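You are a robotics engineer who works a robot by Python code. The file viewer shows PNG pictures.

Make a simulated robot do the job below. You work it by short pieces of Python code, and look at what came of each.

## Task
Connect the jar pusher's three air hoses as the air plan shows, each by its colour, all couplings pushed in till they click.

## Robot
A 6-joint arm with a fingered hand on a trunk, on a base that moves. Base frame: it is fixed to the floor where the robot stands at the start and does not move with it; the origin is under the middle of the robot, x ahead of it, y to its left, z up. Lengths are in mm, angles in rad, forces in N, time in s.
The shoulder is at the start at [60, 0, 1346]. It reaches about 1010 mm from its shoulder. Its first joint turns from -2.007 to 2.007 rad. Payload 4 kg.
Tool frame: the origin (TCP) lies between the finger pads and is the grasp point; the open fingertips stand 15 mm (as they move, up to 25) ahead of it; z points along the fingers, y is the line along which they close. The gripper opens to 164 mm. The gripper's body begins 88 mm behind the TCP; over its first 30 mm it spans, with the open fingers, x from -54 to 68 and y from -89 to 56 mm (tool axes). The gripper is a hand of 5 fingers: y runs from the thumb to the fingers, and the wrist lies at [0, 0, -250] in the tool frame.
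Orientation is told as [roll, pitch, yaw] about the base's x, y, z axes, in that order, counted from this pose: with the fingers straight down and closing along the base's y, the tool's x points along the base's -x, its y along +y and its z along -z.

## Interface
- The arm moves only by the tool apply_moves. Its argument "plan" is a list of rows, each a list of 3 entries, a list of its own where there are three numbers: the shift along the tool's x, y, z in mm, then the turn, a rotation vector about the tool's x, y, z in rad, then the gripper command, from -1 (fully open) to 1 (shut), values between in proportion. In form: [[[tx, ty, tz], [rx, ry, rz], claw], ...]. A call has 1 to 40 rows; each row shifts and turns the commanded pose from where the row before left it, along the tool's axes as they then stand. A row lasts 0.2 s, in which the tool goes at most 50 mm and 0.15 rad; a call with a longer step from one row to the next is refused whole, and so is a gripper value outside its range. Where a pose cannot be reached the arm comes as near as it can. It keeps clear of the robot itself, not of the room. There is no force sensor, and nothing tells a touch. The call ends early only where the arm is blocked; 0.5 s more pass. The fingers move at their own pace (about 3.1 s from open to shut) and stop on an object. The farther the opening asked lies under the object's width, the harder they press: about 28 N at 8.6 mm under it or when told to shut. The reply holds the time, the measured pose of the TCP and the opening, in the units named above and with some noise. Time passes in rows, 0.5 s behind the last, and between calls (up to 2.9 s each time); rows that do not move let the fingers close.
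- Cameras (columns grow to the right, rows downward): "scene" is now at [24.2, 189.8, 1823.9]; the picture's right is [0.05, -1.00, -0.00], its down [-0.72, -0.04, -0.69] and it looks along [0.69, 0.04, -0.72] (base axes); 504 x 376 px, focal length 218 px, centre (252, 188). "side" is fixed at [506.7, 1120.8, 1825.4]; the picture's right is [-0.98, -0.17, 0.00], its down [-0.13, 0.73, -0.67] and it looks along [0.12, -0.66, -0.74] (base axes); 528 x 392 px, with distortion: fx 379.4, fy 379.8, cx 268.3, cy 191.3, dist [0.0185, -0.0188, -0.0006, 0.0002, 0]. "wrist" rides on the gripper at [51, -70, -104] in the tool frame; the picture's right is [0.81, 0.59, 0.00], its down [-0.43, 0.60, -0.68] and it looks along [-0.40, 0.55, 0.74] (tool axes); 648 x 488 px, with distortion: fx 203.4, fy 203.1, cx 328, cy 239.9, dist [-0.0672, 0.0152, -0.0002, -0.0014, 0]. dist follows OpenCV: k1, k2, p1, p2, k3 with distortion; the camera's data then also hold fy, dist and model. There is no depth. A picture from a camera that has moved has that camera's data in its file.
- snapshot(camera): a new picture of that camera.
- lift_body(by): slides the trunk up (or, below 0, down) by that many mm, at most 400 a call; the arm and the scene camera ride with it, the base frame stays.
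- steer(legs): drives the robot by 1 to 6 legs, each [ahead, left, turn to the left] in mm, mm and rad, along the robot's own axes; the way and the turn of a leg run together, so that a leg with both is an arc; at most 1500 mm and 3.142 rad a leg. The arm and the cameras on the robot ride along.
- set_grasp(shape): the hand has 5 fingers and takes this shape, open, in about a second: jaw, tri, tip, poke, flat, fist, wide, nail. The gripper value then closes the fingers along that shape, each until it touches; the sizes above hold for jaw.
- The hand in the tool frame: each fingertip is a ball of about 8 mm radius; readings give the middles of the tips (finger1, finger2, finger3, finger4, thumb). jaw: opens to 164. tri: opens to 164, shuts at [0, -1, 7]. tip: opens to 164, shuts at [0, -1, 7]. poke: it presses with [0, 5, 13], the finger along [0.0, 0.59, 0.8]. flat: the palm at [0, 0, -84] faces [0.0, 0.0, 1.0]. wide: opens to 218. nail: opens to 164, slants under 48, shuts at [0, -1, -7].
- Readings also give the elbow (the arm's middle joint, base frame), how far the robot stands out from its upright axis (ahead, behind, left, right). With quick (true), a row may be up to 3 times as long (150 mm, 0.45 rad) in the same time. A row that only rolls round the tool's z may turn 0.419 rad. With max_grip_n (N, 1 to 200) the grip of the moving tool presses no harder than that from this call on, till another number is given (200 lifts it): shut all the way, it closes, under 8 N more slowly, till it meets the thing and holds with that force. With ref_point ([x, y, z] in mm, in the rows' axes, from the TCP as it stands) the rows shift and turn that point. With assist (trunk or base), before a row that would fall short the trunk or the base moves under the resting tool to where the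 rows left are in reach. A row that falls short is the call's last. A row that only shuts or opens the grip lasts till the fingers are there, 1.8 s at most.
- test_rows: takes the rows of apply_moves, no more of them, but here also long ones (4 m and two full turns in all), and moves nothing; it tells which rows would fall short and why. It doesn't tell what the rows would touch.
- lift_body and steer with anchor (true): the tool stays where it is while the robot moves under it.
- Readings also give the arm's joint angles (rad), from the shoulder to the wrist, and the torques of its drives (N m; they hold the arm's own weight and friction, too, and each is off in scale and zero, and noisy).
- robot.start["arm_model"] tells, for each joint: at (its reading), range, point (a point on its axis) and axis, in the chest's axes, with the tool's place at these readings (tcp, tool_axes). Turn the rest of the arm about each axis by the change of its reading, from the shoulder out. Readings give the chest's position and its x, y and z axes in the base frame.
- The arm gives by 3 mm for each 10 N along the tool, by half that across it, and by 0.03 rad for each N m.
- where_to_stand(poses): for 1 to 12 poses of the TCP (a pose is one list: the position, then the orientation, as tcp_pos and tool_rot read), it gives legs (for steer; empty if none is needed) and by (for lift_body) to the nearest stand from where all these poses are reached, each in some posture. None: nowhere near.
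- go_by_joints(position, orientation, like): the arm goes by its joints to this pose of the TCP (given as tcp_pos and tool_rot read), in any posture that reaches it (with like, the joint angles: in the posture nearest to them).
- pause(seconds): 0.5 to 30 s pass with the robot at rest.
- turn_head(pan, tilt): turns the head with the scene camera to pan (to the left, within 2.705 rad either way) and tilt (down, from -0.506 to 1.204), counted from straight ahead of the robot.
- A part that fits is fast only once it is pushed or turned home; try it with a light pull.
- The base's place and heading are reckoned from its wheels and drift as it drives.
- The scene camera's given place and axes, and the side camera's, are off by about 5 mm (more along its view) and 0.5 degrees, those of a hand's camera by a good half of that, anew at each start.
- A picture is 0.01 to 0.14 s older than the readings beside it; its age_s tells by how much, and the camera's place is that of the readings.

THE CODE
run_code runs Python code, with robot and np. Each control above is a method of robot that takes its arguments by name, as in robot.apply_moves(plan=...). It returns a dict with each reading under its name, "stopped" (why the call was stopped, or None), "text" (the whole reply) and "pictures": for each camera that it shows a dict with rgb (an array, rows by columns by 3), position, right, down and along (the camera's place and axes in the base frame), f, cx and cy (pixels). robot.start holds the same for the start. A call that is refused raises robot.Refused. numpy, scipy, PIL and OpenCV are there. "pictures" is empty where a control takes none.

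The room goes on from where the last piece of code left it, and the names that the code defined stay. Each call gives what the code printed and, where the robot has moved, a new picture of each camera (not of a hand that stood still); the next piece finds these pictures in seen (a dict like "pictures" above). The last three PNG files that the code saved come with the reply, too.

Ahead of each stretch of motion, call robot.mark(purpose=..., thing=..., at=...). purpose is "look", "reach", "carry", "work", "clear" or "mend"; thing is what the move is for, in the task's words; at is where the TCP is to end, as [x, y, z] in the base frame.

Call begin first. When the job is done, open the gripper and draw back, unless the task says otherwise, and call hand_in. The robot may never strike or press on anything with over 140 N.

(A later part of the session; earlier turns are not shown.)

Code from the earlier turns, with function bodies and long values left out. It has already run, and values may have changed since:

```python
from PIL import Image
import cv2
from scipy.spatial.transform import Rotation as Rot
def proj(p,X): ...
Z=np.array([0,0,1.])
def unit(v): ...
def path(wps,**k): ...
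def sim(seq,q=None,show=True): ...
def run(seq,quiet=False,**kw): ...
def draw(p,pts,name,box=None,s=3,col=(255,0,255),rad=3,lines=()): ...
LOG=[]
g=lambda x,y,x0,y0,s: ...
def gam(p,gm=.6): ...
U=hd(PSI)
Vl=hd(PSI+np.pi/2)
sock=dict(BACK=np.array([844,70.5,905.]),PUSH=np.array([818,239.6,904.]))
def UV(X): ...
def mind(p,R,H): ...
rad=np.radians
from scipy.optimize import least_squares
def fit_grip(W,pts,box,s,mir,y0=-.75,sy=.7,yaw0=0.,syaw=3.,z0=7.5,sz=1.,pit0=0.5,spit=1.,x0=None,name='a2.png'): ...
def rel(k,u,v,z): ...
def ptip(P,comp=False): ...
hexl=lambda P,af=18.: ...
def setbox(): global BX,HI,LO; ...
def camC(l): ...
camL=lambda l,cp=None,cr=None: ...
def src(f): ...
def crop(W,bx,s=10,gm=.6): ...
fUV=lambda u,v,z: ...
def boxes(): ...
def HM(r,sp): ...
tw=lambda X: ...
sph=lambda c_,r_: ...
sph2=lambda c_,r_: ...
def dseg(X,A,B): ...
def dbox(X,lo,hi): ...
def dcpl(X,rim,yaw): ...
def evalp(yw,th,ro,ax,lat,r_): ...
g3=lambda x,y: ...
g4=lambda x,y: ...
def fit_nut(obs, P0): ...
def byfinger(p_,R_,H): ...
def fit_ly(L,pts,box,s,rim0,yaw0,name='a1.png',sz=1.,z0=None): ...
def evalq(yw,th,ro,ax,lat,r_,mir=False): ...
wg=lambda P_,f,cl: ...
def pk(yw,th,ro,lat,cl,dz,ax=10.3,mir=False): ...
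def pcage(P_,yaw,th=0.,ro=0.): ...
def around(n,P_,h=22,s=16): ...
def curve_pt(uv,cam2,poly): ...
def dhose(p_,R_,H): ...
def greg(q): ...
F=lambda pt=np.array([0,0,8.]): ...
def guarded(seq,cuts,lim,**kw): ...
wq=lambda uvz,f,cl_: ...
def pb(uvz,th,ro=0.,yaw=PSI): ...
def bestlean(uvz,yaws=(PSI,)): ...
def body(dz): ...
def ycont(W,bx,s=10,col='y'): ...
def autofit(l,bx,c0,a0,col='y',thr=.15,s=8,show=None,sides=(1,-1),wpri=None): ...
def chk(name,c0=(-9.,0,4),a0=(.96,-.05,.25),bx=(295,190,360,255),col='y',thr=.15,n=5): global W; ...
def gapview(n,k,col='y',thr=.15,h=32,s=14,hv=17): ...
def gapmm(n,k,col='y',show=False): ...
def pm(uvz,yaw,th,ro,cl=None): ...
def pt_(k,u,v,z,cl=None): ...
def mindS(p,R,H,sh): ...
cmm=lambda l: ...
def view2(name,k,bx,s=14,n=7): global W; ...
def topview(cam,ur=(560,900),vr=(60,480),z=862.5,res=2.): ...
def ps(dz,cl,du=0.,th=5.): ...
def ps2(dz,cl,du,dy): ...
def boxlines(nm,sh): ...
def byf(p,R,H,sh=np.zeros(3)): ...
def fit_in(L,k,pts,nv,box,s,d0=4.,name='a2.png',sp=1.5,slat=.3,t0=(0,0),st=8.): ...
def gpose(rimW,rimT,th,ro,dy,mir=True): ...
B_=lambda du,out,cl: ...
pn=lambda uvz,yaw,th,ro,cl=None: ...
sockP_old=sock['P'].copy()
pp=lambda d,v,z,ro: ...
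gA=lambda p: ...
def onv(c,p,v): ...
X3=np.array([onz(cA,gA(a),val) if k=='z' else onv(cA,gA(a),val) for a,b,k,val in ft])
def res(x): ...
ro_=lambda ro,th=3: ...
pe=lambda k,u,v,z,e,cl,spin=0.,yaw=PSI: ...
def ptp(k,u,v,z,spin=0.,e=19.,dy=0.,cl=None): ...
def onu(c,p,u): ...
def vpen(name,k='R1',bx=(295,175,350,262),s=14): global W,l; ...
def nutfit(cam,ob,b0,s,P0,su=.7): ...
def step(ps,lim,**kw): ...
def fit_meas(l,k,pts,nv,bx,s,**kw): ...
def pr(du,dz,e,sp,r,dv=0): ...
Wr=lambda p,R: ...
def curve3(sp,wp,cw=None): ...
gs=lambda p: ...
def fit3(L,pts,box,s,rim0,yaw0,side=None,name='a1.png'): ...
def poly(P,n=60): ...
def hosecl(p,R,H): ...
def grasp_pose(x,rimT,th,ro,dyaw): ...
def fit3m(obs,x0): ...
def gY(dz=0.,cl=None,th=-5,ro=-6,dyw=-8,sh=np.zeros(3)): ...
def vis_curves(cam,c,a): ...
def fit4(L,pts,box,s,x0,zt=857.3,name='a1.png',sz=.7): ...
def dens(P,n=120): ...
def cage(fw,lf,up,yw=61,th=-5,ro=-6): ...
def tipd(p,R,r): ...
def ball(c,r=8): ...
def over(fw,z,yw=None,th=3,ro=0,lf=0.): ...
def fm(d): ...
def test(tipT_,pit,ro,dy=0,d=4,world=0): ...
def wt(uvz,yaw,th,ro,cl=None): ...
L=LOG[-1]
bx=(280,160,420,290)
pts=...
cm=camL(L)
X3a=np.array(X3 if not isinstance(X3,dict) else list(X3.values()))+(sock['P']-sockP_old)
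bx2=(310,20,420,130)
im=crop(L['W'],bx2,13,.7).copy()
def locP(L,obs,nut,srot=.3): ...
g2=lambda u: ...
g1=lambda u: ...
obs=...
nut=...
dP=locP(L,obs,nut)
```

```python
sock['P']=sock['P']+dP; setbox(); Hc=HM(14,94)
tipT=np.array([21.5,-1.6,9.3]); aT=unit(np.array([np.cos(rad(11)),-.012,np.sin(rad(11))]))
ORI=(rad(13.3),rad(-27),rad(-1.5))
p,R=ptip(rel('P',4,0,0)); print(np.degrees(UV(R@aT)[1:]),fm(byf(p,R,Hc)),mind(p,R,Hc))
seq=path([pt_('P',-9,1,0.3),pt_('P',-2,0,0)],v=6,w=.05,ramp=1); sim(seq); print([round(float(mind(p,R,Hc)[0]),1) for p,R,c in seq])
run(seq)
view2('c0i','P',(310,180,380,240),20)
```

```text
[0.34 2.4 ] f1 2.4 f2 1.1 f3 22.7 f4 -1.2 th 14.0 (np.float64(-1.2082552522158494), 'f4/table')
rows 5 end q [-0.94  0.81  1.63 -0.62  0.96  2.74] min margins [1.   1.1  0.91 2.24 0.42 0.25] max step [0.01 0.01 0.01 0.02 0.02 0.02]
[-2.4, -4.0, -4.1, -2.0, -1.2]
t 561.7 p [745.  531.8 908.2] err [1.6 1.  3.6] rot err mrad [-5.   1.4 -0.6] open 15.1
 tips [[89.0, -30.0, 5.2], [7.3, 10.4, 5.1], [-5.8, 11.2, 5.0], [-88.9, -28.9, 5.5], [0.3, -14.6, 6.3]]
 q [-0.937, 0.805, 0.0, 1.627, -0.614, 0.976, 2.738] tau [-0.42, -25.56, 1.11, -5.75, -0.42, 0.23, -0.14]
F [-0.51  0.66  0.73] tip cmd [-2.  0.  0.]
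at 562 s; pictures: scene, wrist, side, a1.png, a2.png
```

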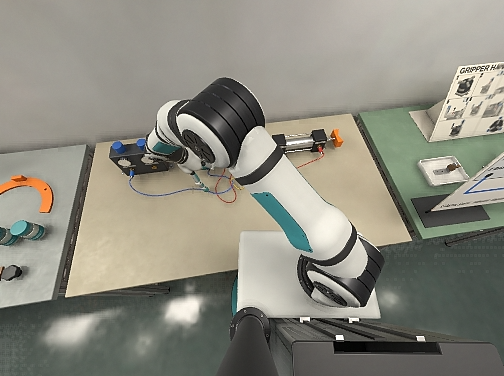

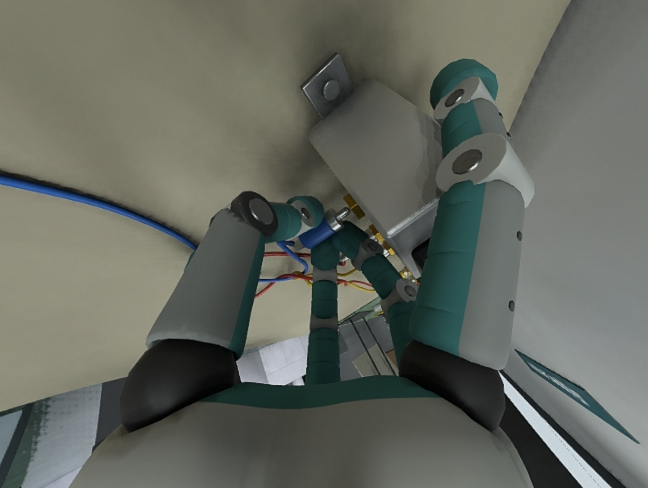

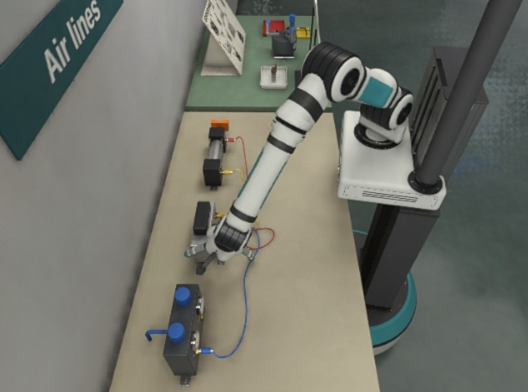

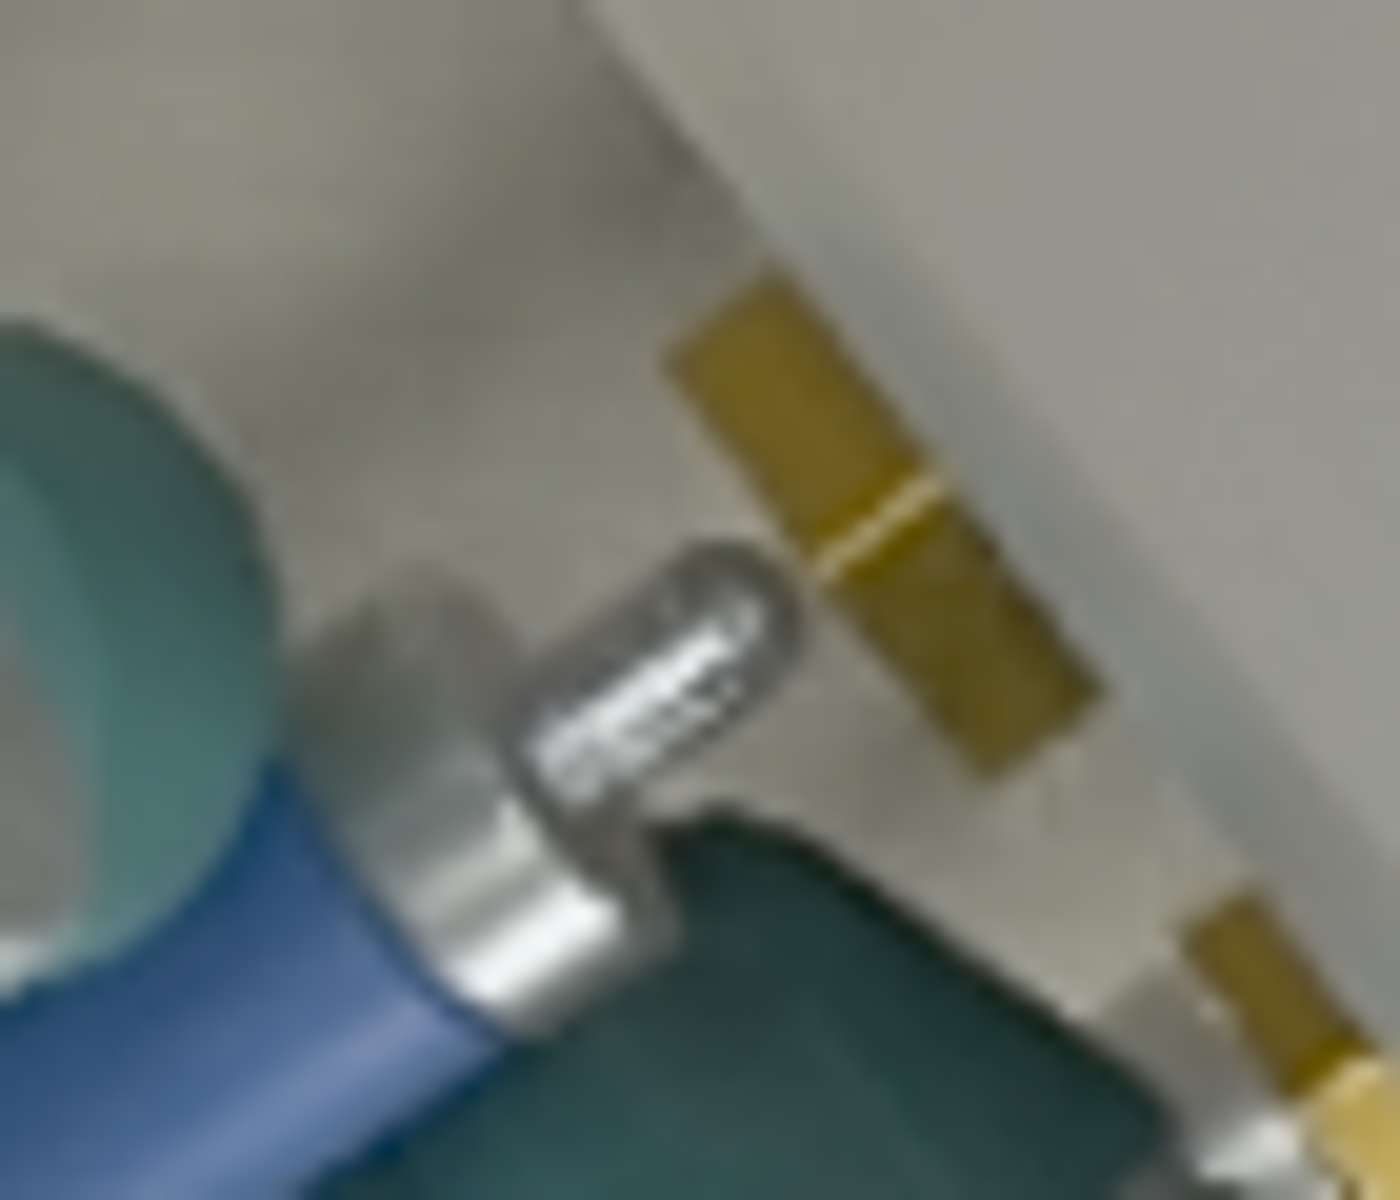

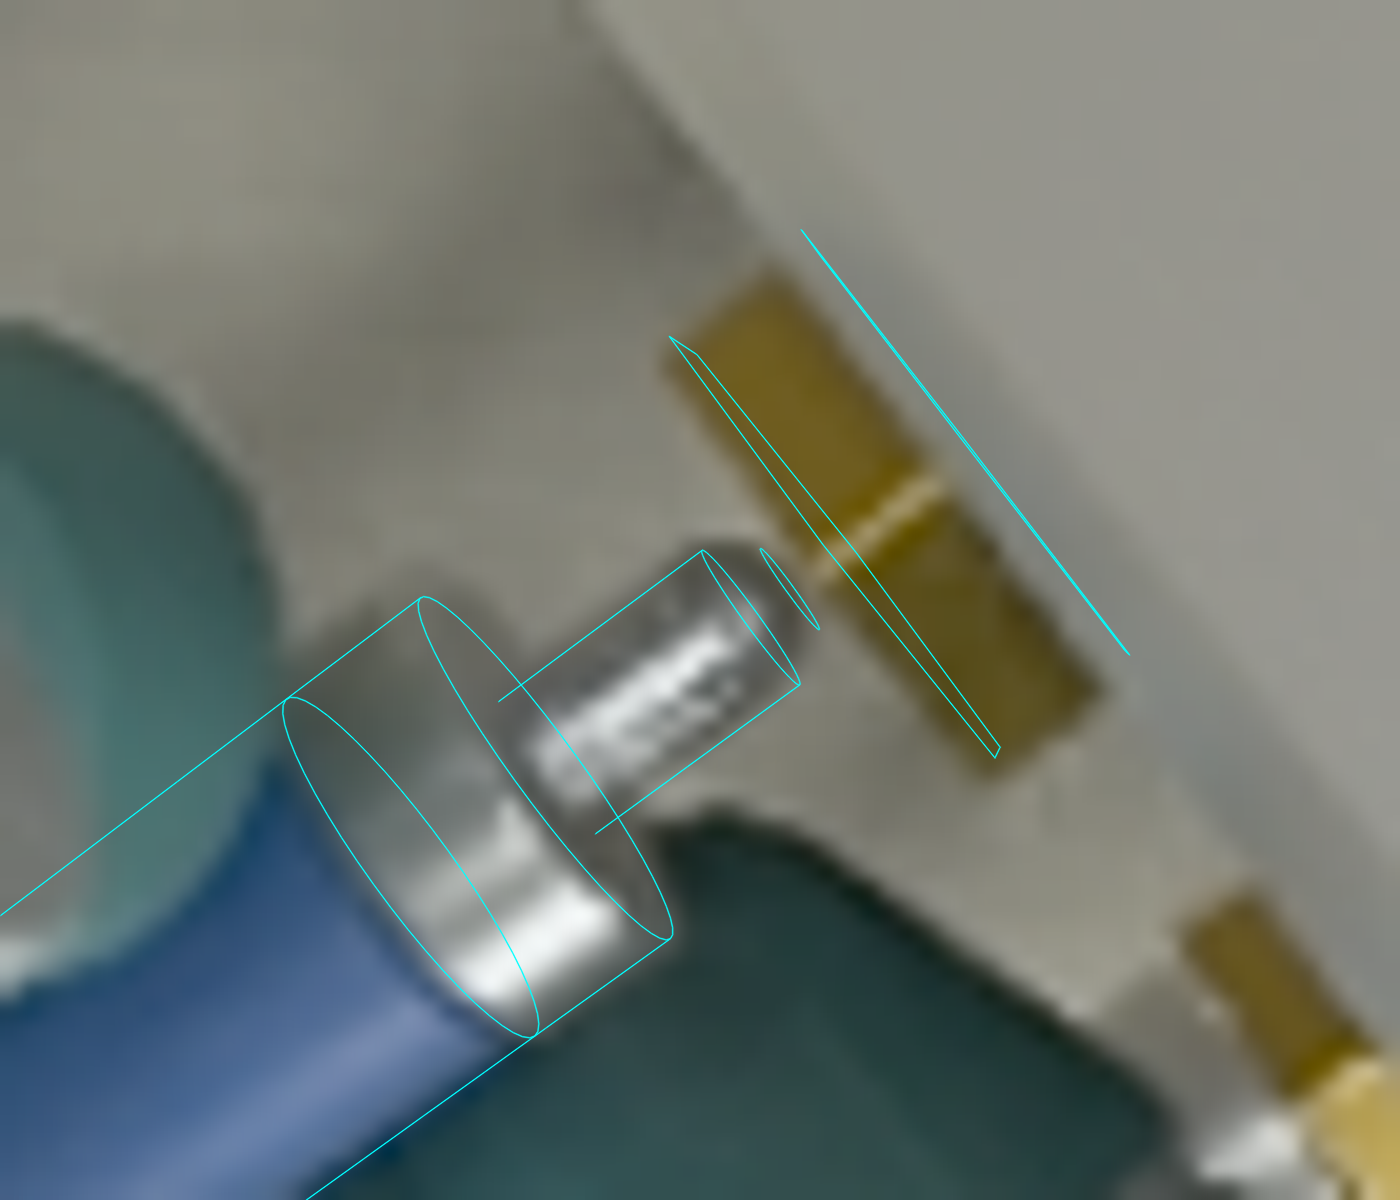

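```python
L=LOG[-1]; cm=camL(L); X3a=np.array(X3)+(sock['P']-sockP_old)
bx2=(285,35,395,145); im=crop(L['W'],bx2,13,.7).copy()
for i,u in enumerate(proj(cm,X3a)):
    c=tuple(np.round((u-np.array(bx2[:2])+.5)*13-.5).astype(int)); cv2.circle(im,c,5,(255,0,0),1); cv2.putText(im,str(i),(c[0]+6,c[1]),0,.8,(255,255,0),2)
Image.fromarray(im).save('a1.png')
```

```text
at 562 s; pictures: a1.png
```

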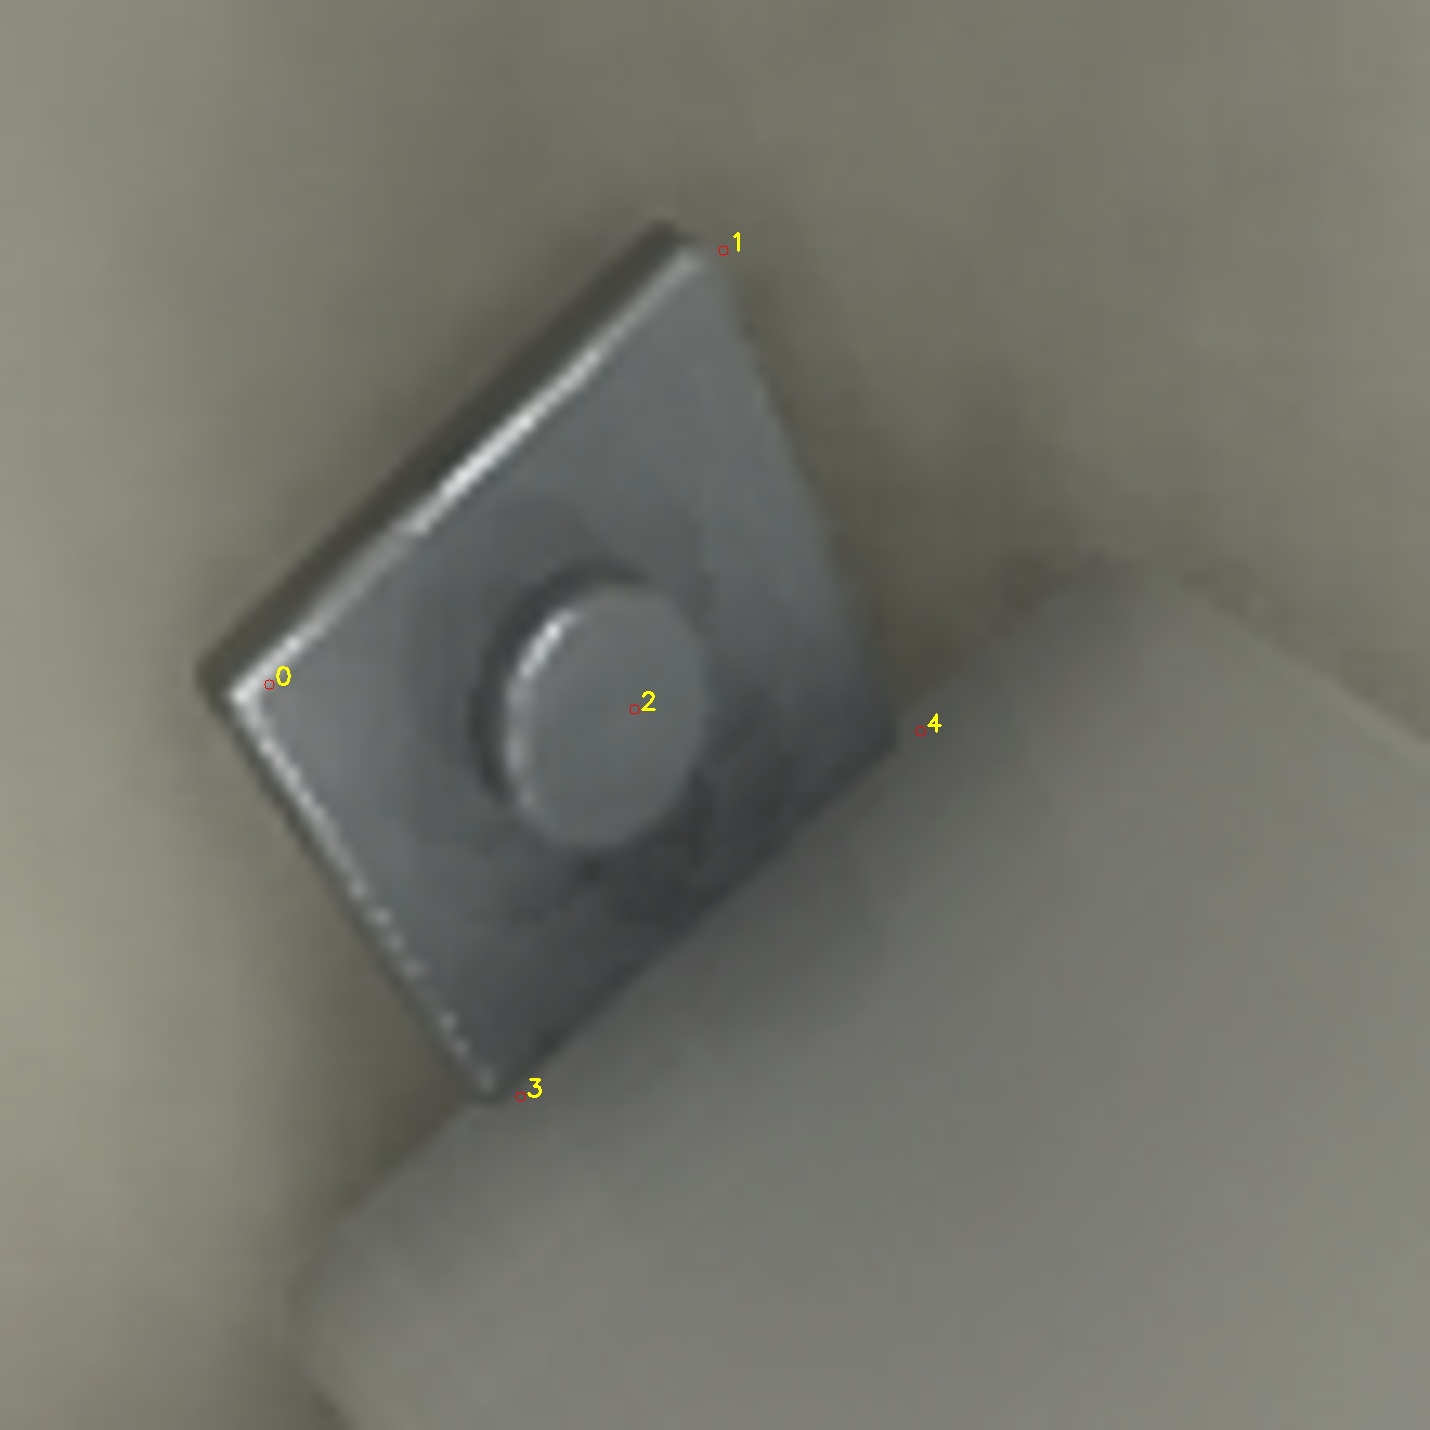

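```python
g2=lambda u:np.array(g(*u,285,35,13)); g1=lambda u:np.array(g(*u,310,180,20))
obs=[(0,g2((238,692)),.4),(1,g2((698,255)),.4),(2,g2((604,716)),.4),(3,g2((494,1095)),.8),(4,g2((895,740)),.8)]
nut={(0,0):g1((990,785)),(1,0):g1((818,578)),(2,0):g1((660,365))}
dP=locP(L,obs,nut); locP(L,obs,{}); locP(L,obs,nut,1.)
print(UV(unit(sock['P']-camL(L)['position'])))
```

```text
shift [-0.7   0.92  1.2 ] rot [-0.05  0.45  0.27] cost 4.6 sd [0.11 0.24 0.25]
shift [-1.2   0.71  0.14] rot [ 0.05 -0.05 -0.07] cost 0.8 sd [0.37 0.58 0.98]
shift [-0.69  0.9   1.19] rot [0.19 0.89 0.  ] cost 2.6 sd [0.13 0.42 0.39]
[-0.04 -0.84 -0.54]
at 562 s; pictures: none, as the robot has not moved
```

```python
sock['P']=sock['P']+dP; setbox()
robot.mark(purpose="work",thing="blue coupling into valve port P",at=[float(x) for x in pt_('P',4.5,0,0)[0]])
seq=[pt_('P',-1.2,0,0.1),pt_('P',0.3,0,0.1),pt_('P',2,0,0),pt_('P',3.5,0,0),pt_('P',4.3,0,0)]
run(seq,max_grip_n=18)
view2('c0j','P',(290,180,380,260),16)
```

```text
t 563.0 p [748.8 532.9 909.5] err [0.  0.3 3.7] rot err mrad [-7.   5.  -1.8] open 15.2
 tips [[89.0, -30.0, 5.2], [5.5, 11.5, 4.4], [-6.8, 11.1, 5.0], [-88.9, -28.9, 5.5], [-0.1, -12.7, 6.2]]
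 q [-0.932, 0.813, 0.0, 1.609, -0.609, 0.984, 2.726] tau [1.6, -27.1, 0.93, -9.03, -1.31, -0.36, -0.22]
F [4.67 1.32 1.73] tip cmd [ 4.3 -0.   0. ]
at 563 s; pictures: scene, wrist, side, a1.png, a2.png
```

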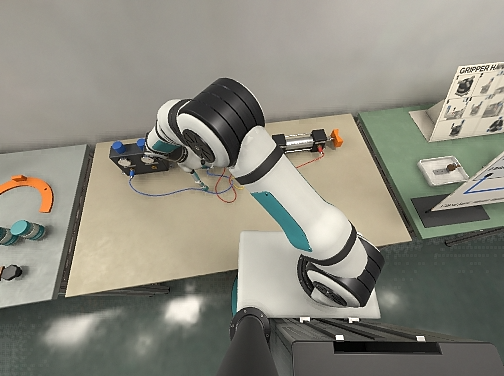

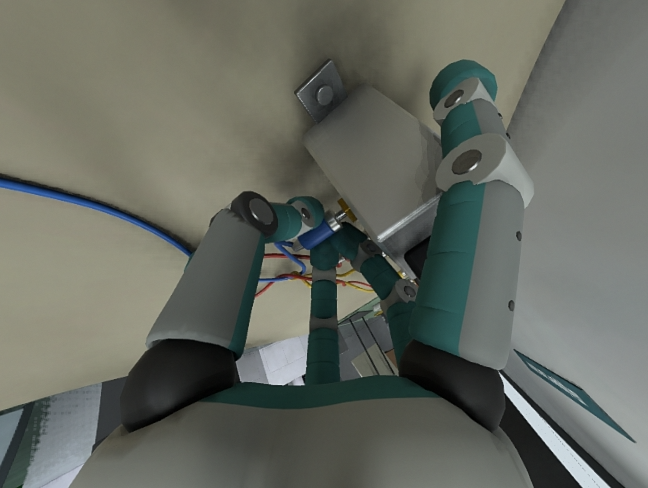

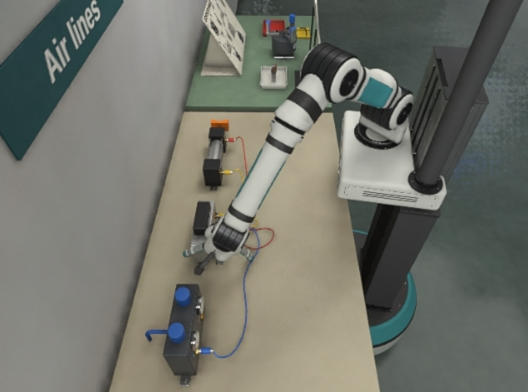

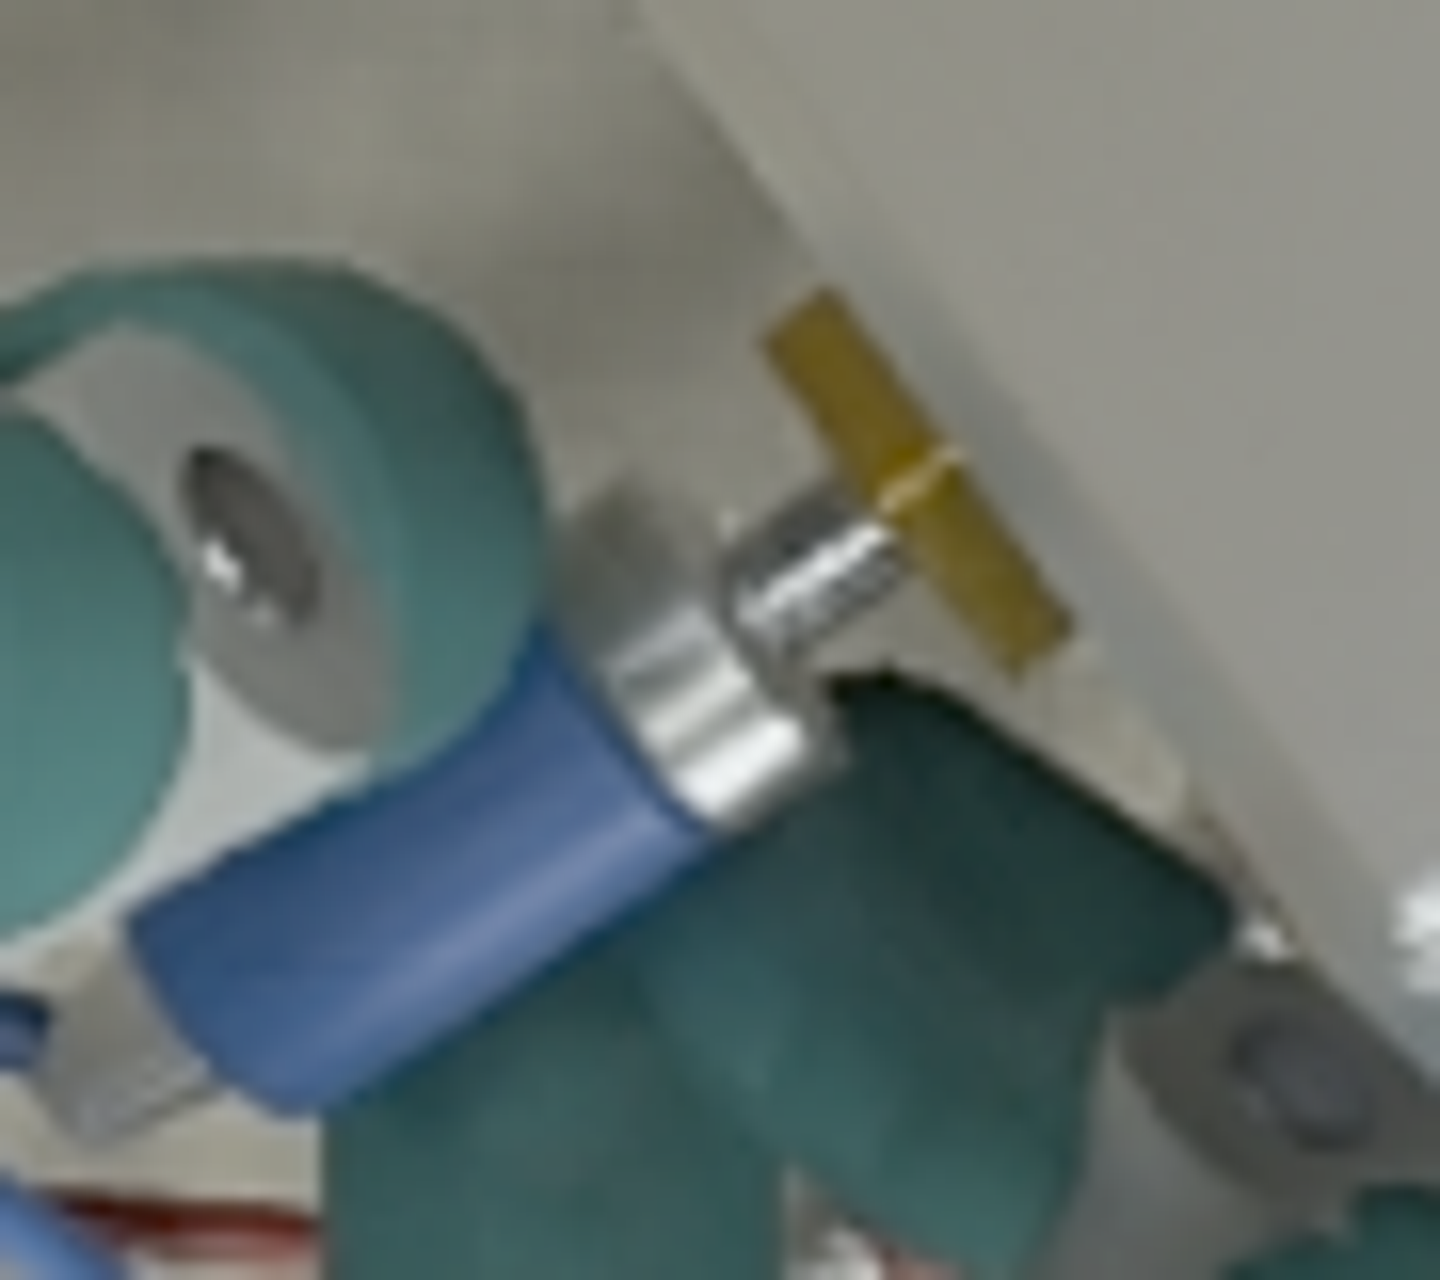

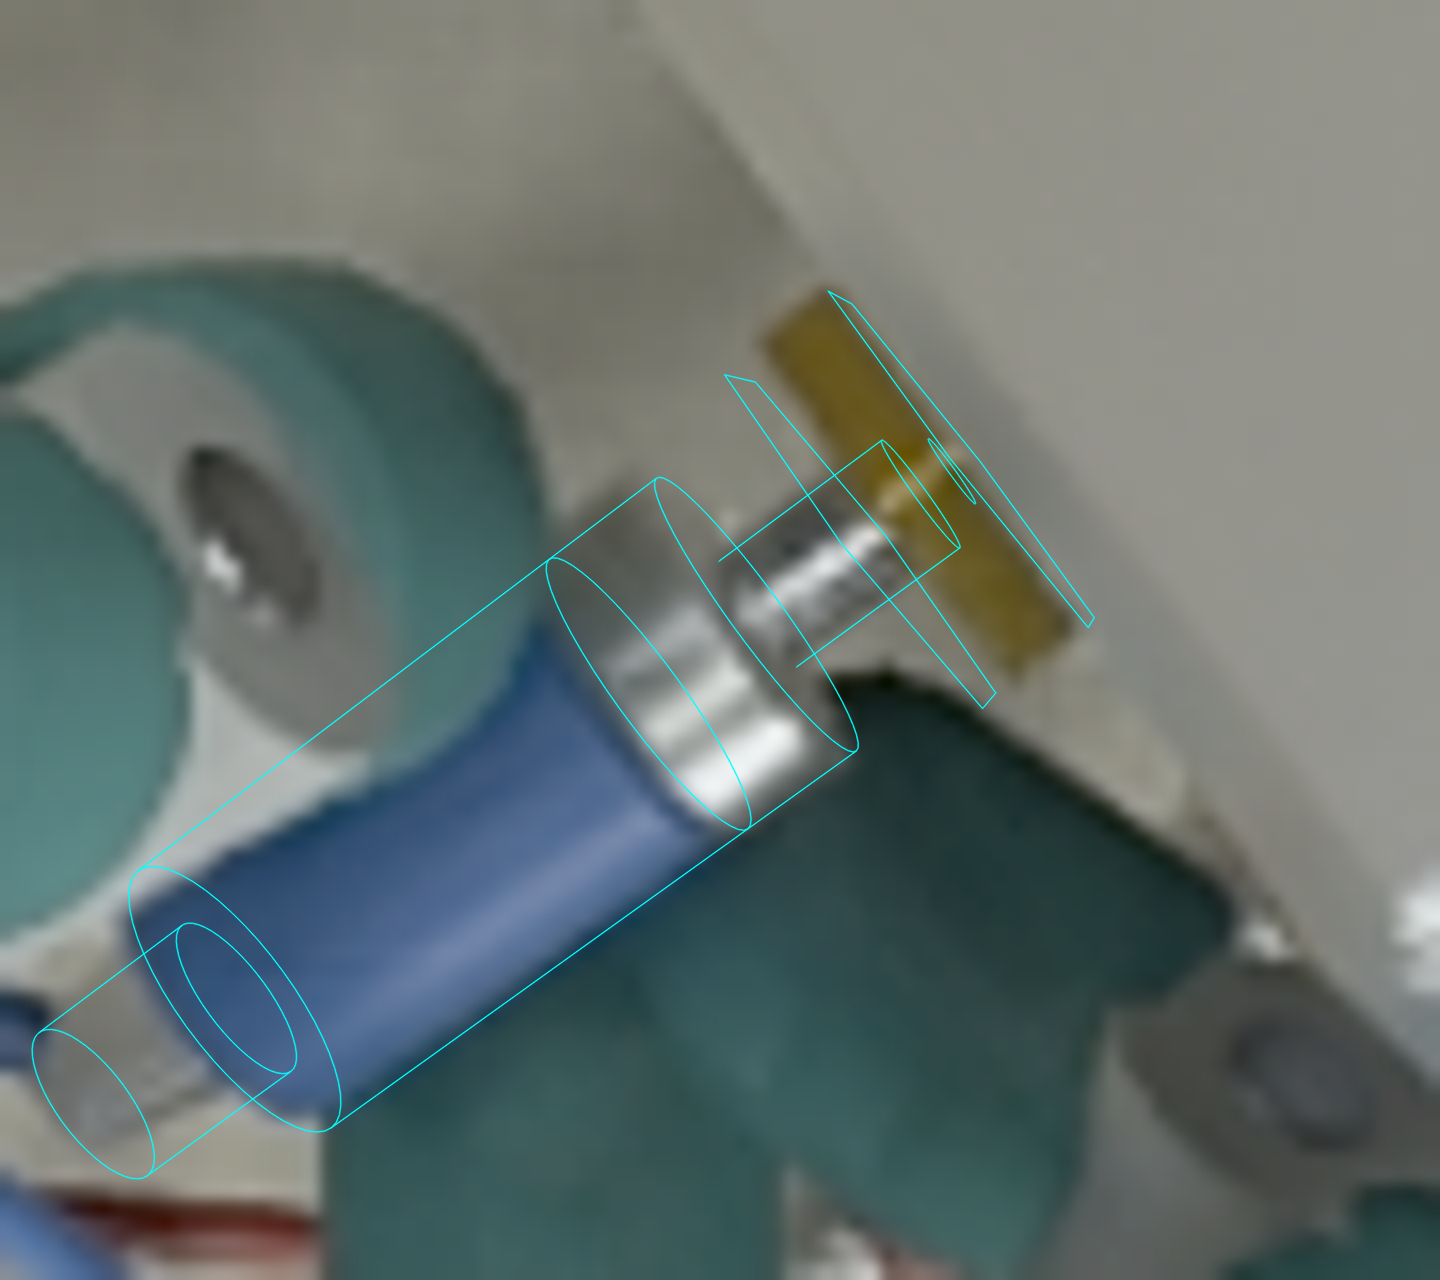

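```python
ORI=(rad(13),rad(-27),rad(-3.6))
p,R=ptip(rel('P',4,0,0)); print(np.degrees(UV(R@aT)[1:]),fm(byf(p,R,Hc)))
seq=path([pt_('P',8.8,-.2,-.2)],v=1.5,w=.015,ramp=1); print(len(seq))
run(seq)
view2('c0k','P',(290,180,380,260),16)
```

```text
[-1.63  3.06] f1 1.4 f2 2.8 f3 23.8 f4 -1.1 th 14.2
5
t 564.2 p [751.3 534.4 908.8] err [-1.8  0.6  3.4] rot err mrad [-7.1  3.2  1.9] open 15.1
 tips [[89.0, -30.0, 5.2], [5.5, 11.5, 4.4], [-7.0, 11.0, 5.2], [-88.9, -28.9, 5.5], [-0.1, -12.7, 6.2]]
 q [-0.929, 0.82, 0.0, 1.597, -0.606, 0.99, 2.752] tau [2.39, -27.99, 0.87, -10.06, -2.09, -0.99, -0.15]
F [8.97 1.6  0.88] tip cmd [ 8.8 -0.2 -0.2]
at 564 s; pictures: scene, wrist, side, a1.png, a2.png
```

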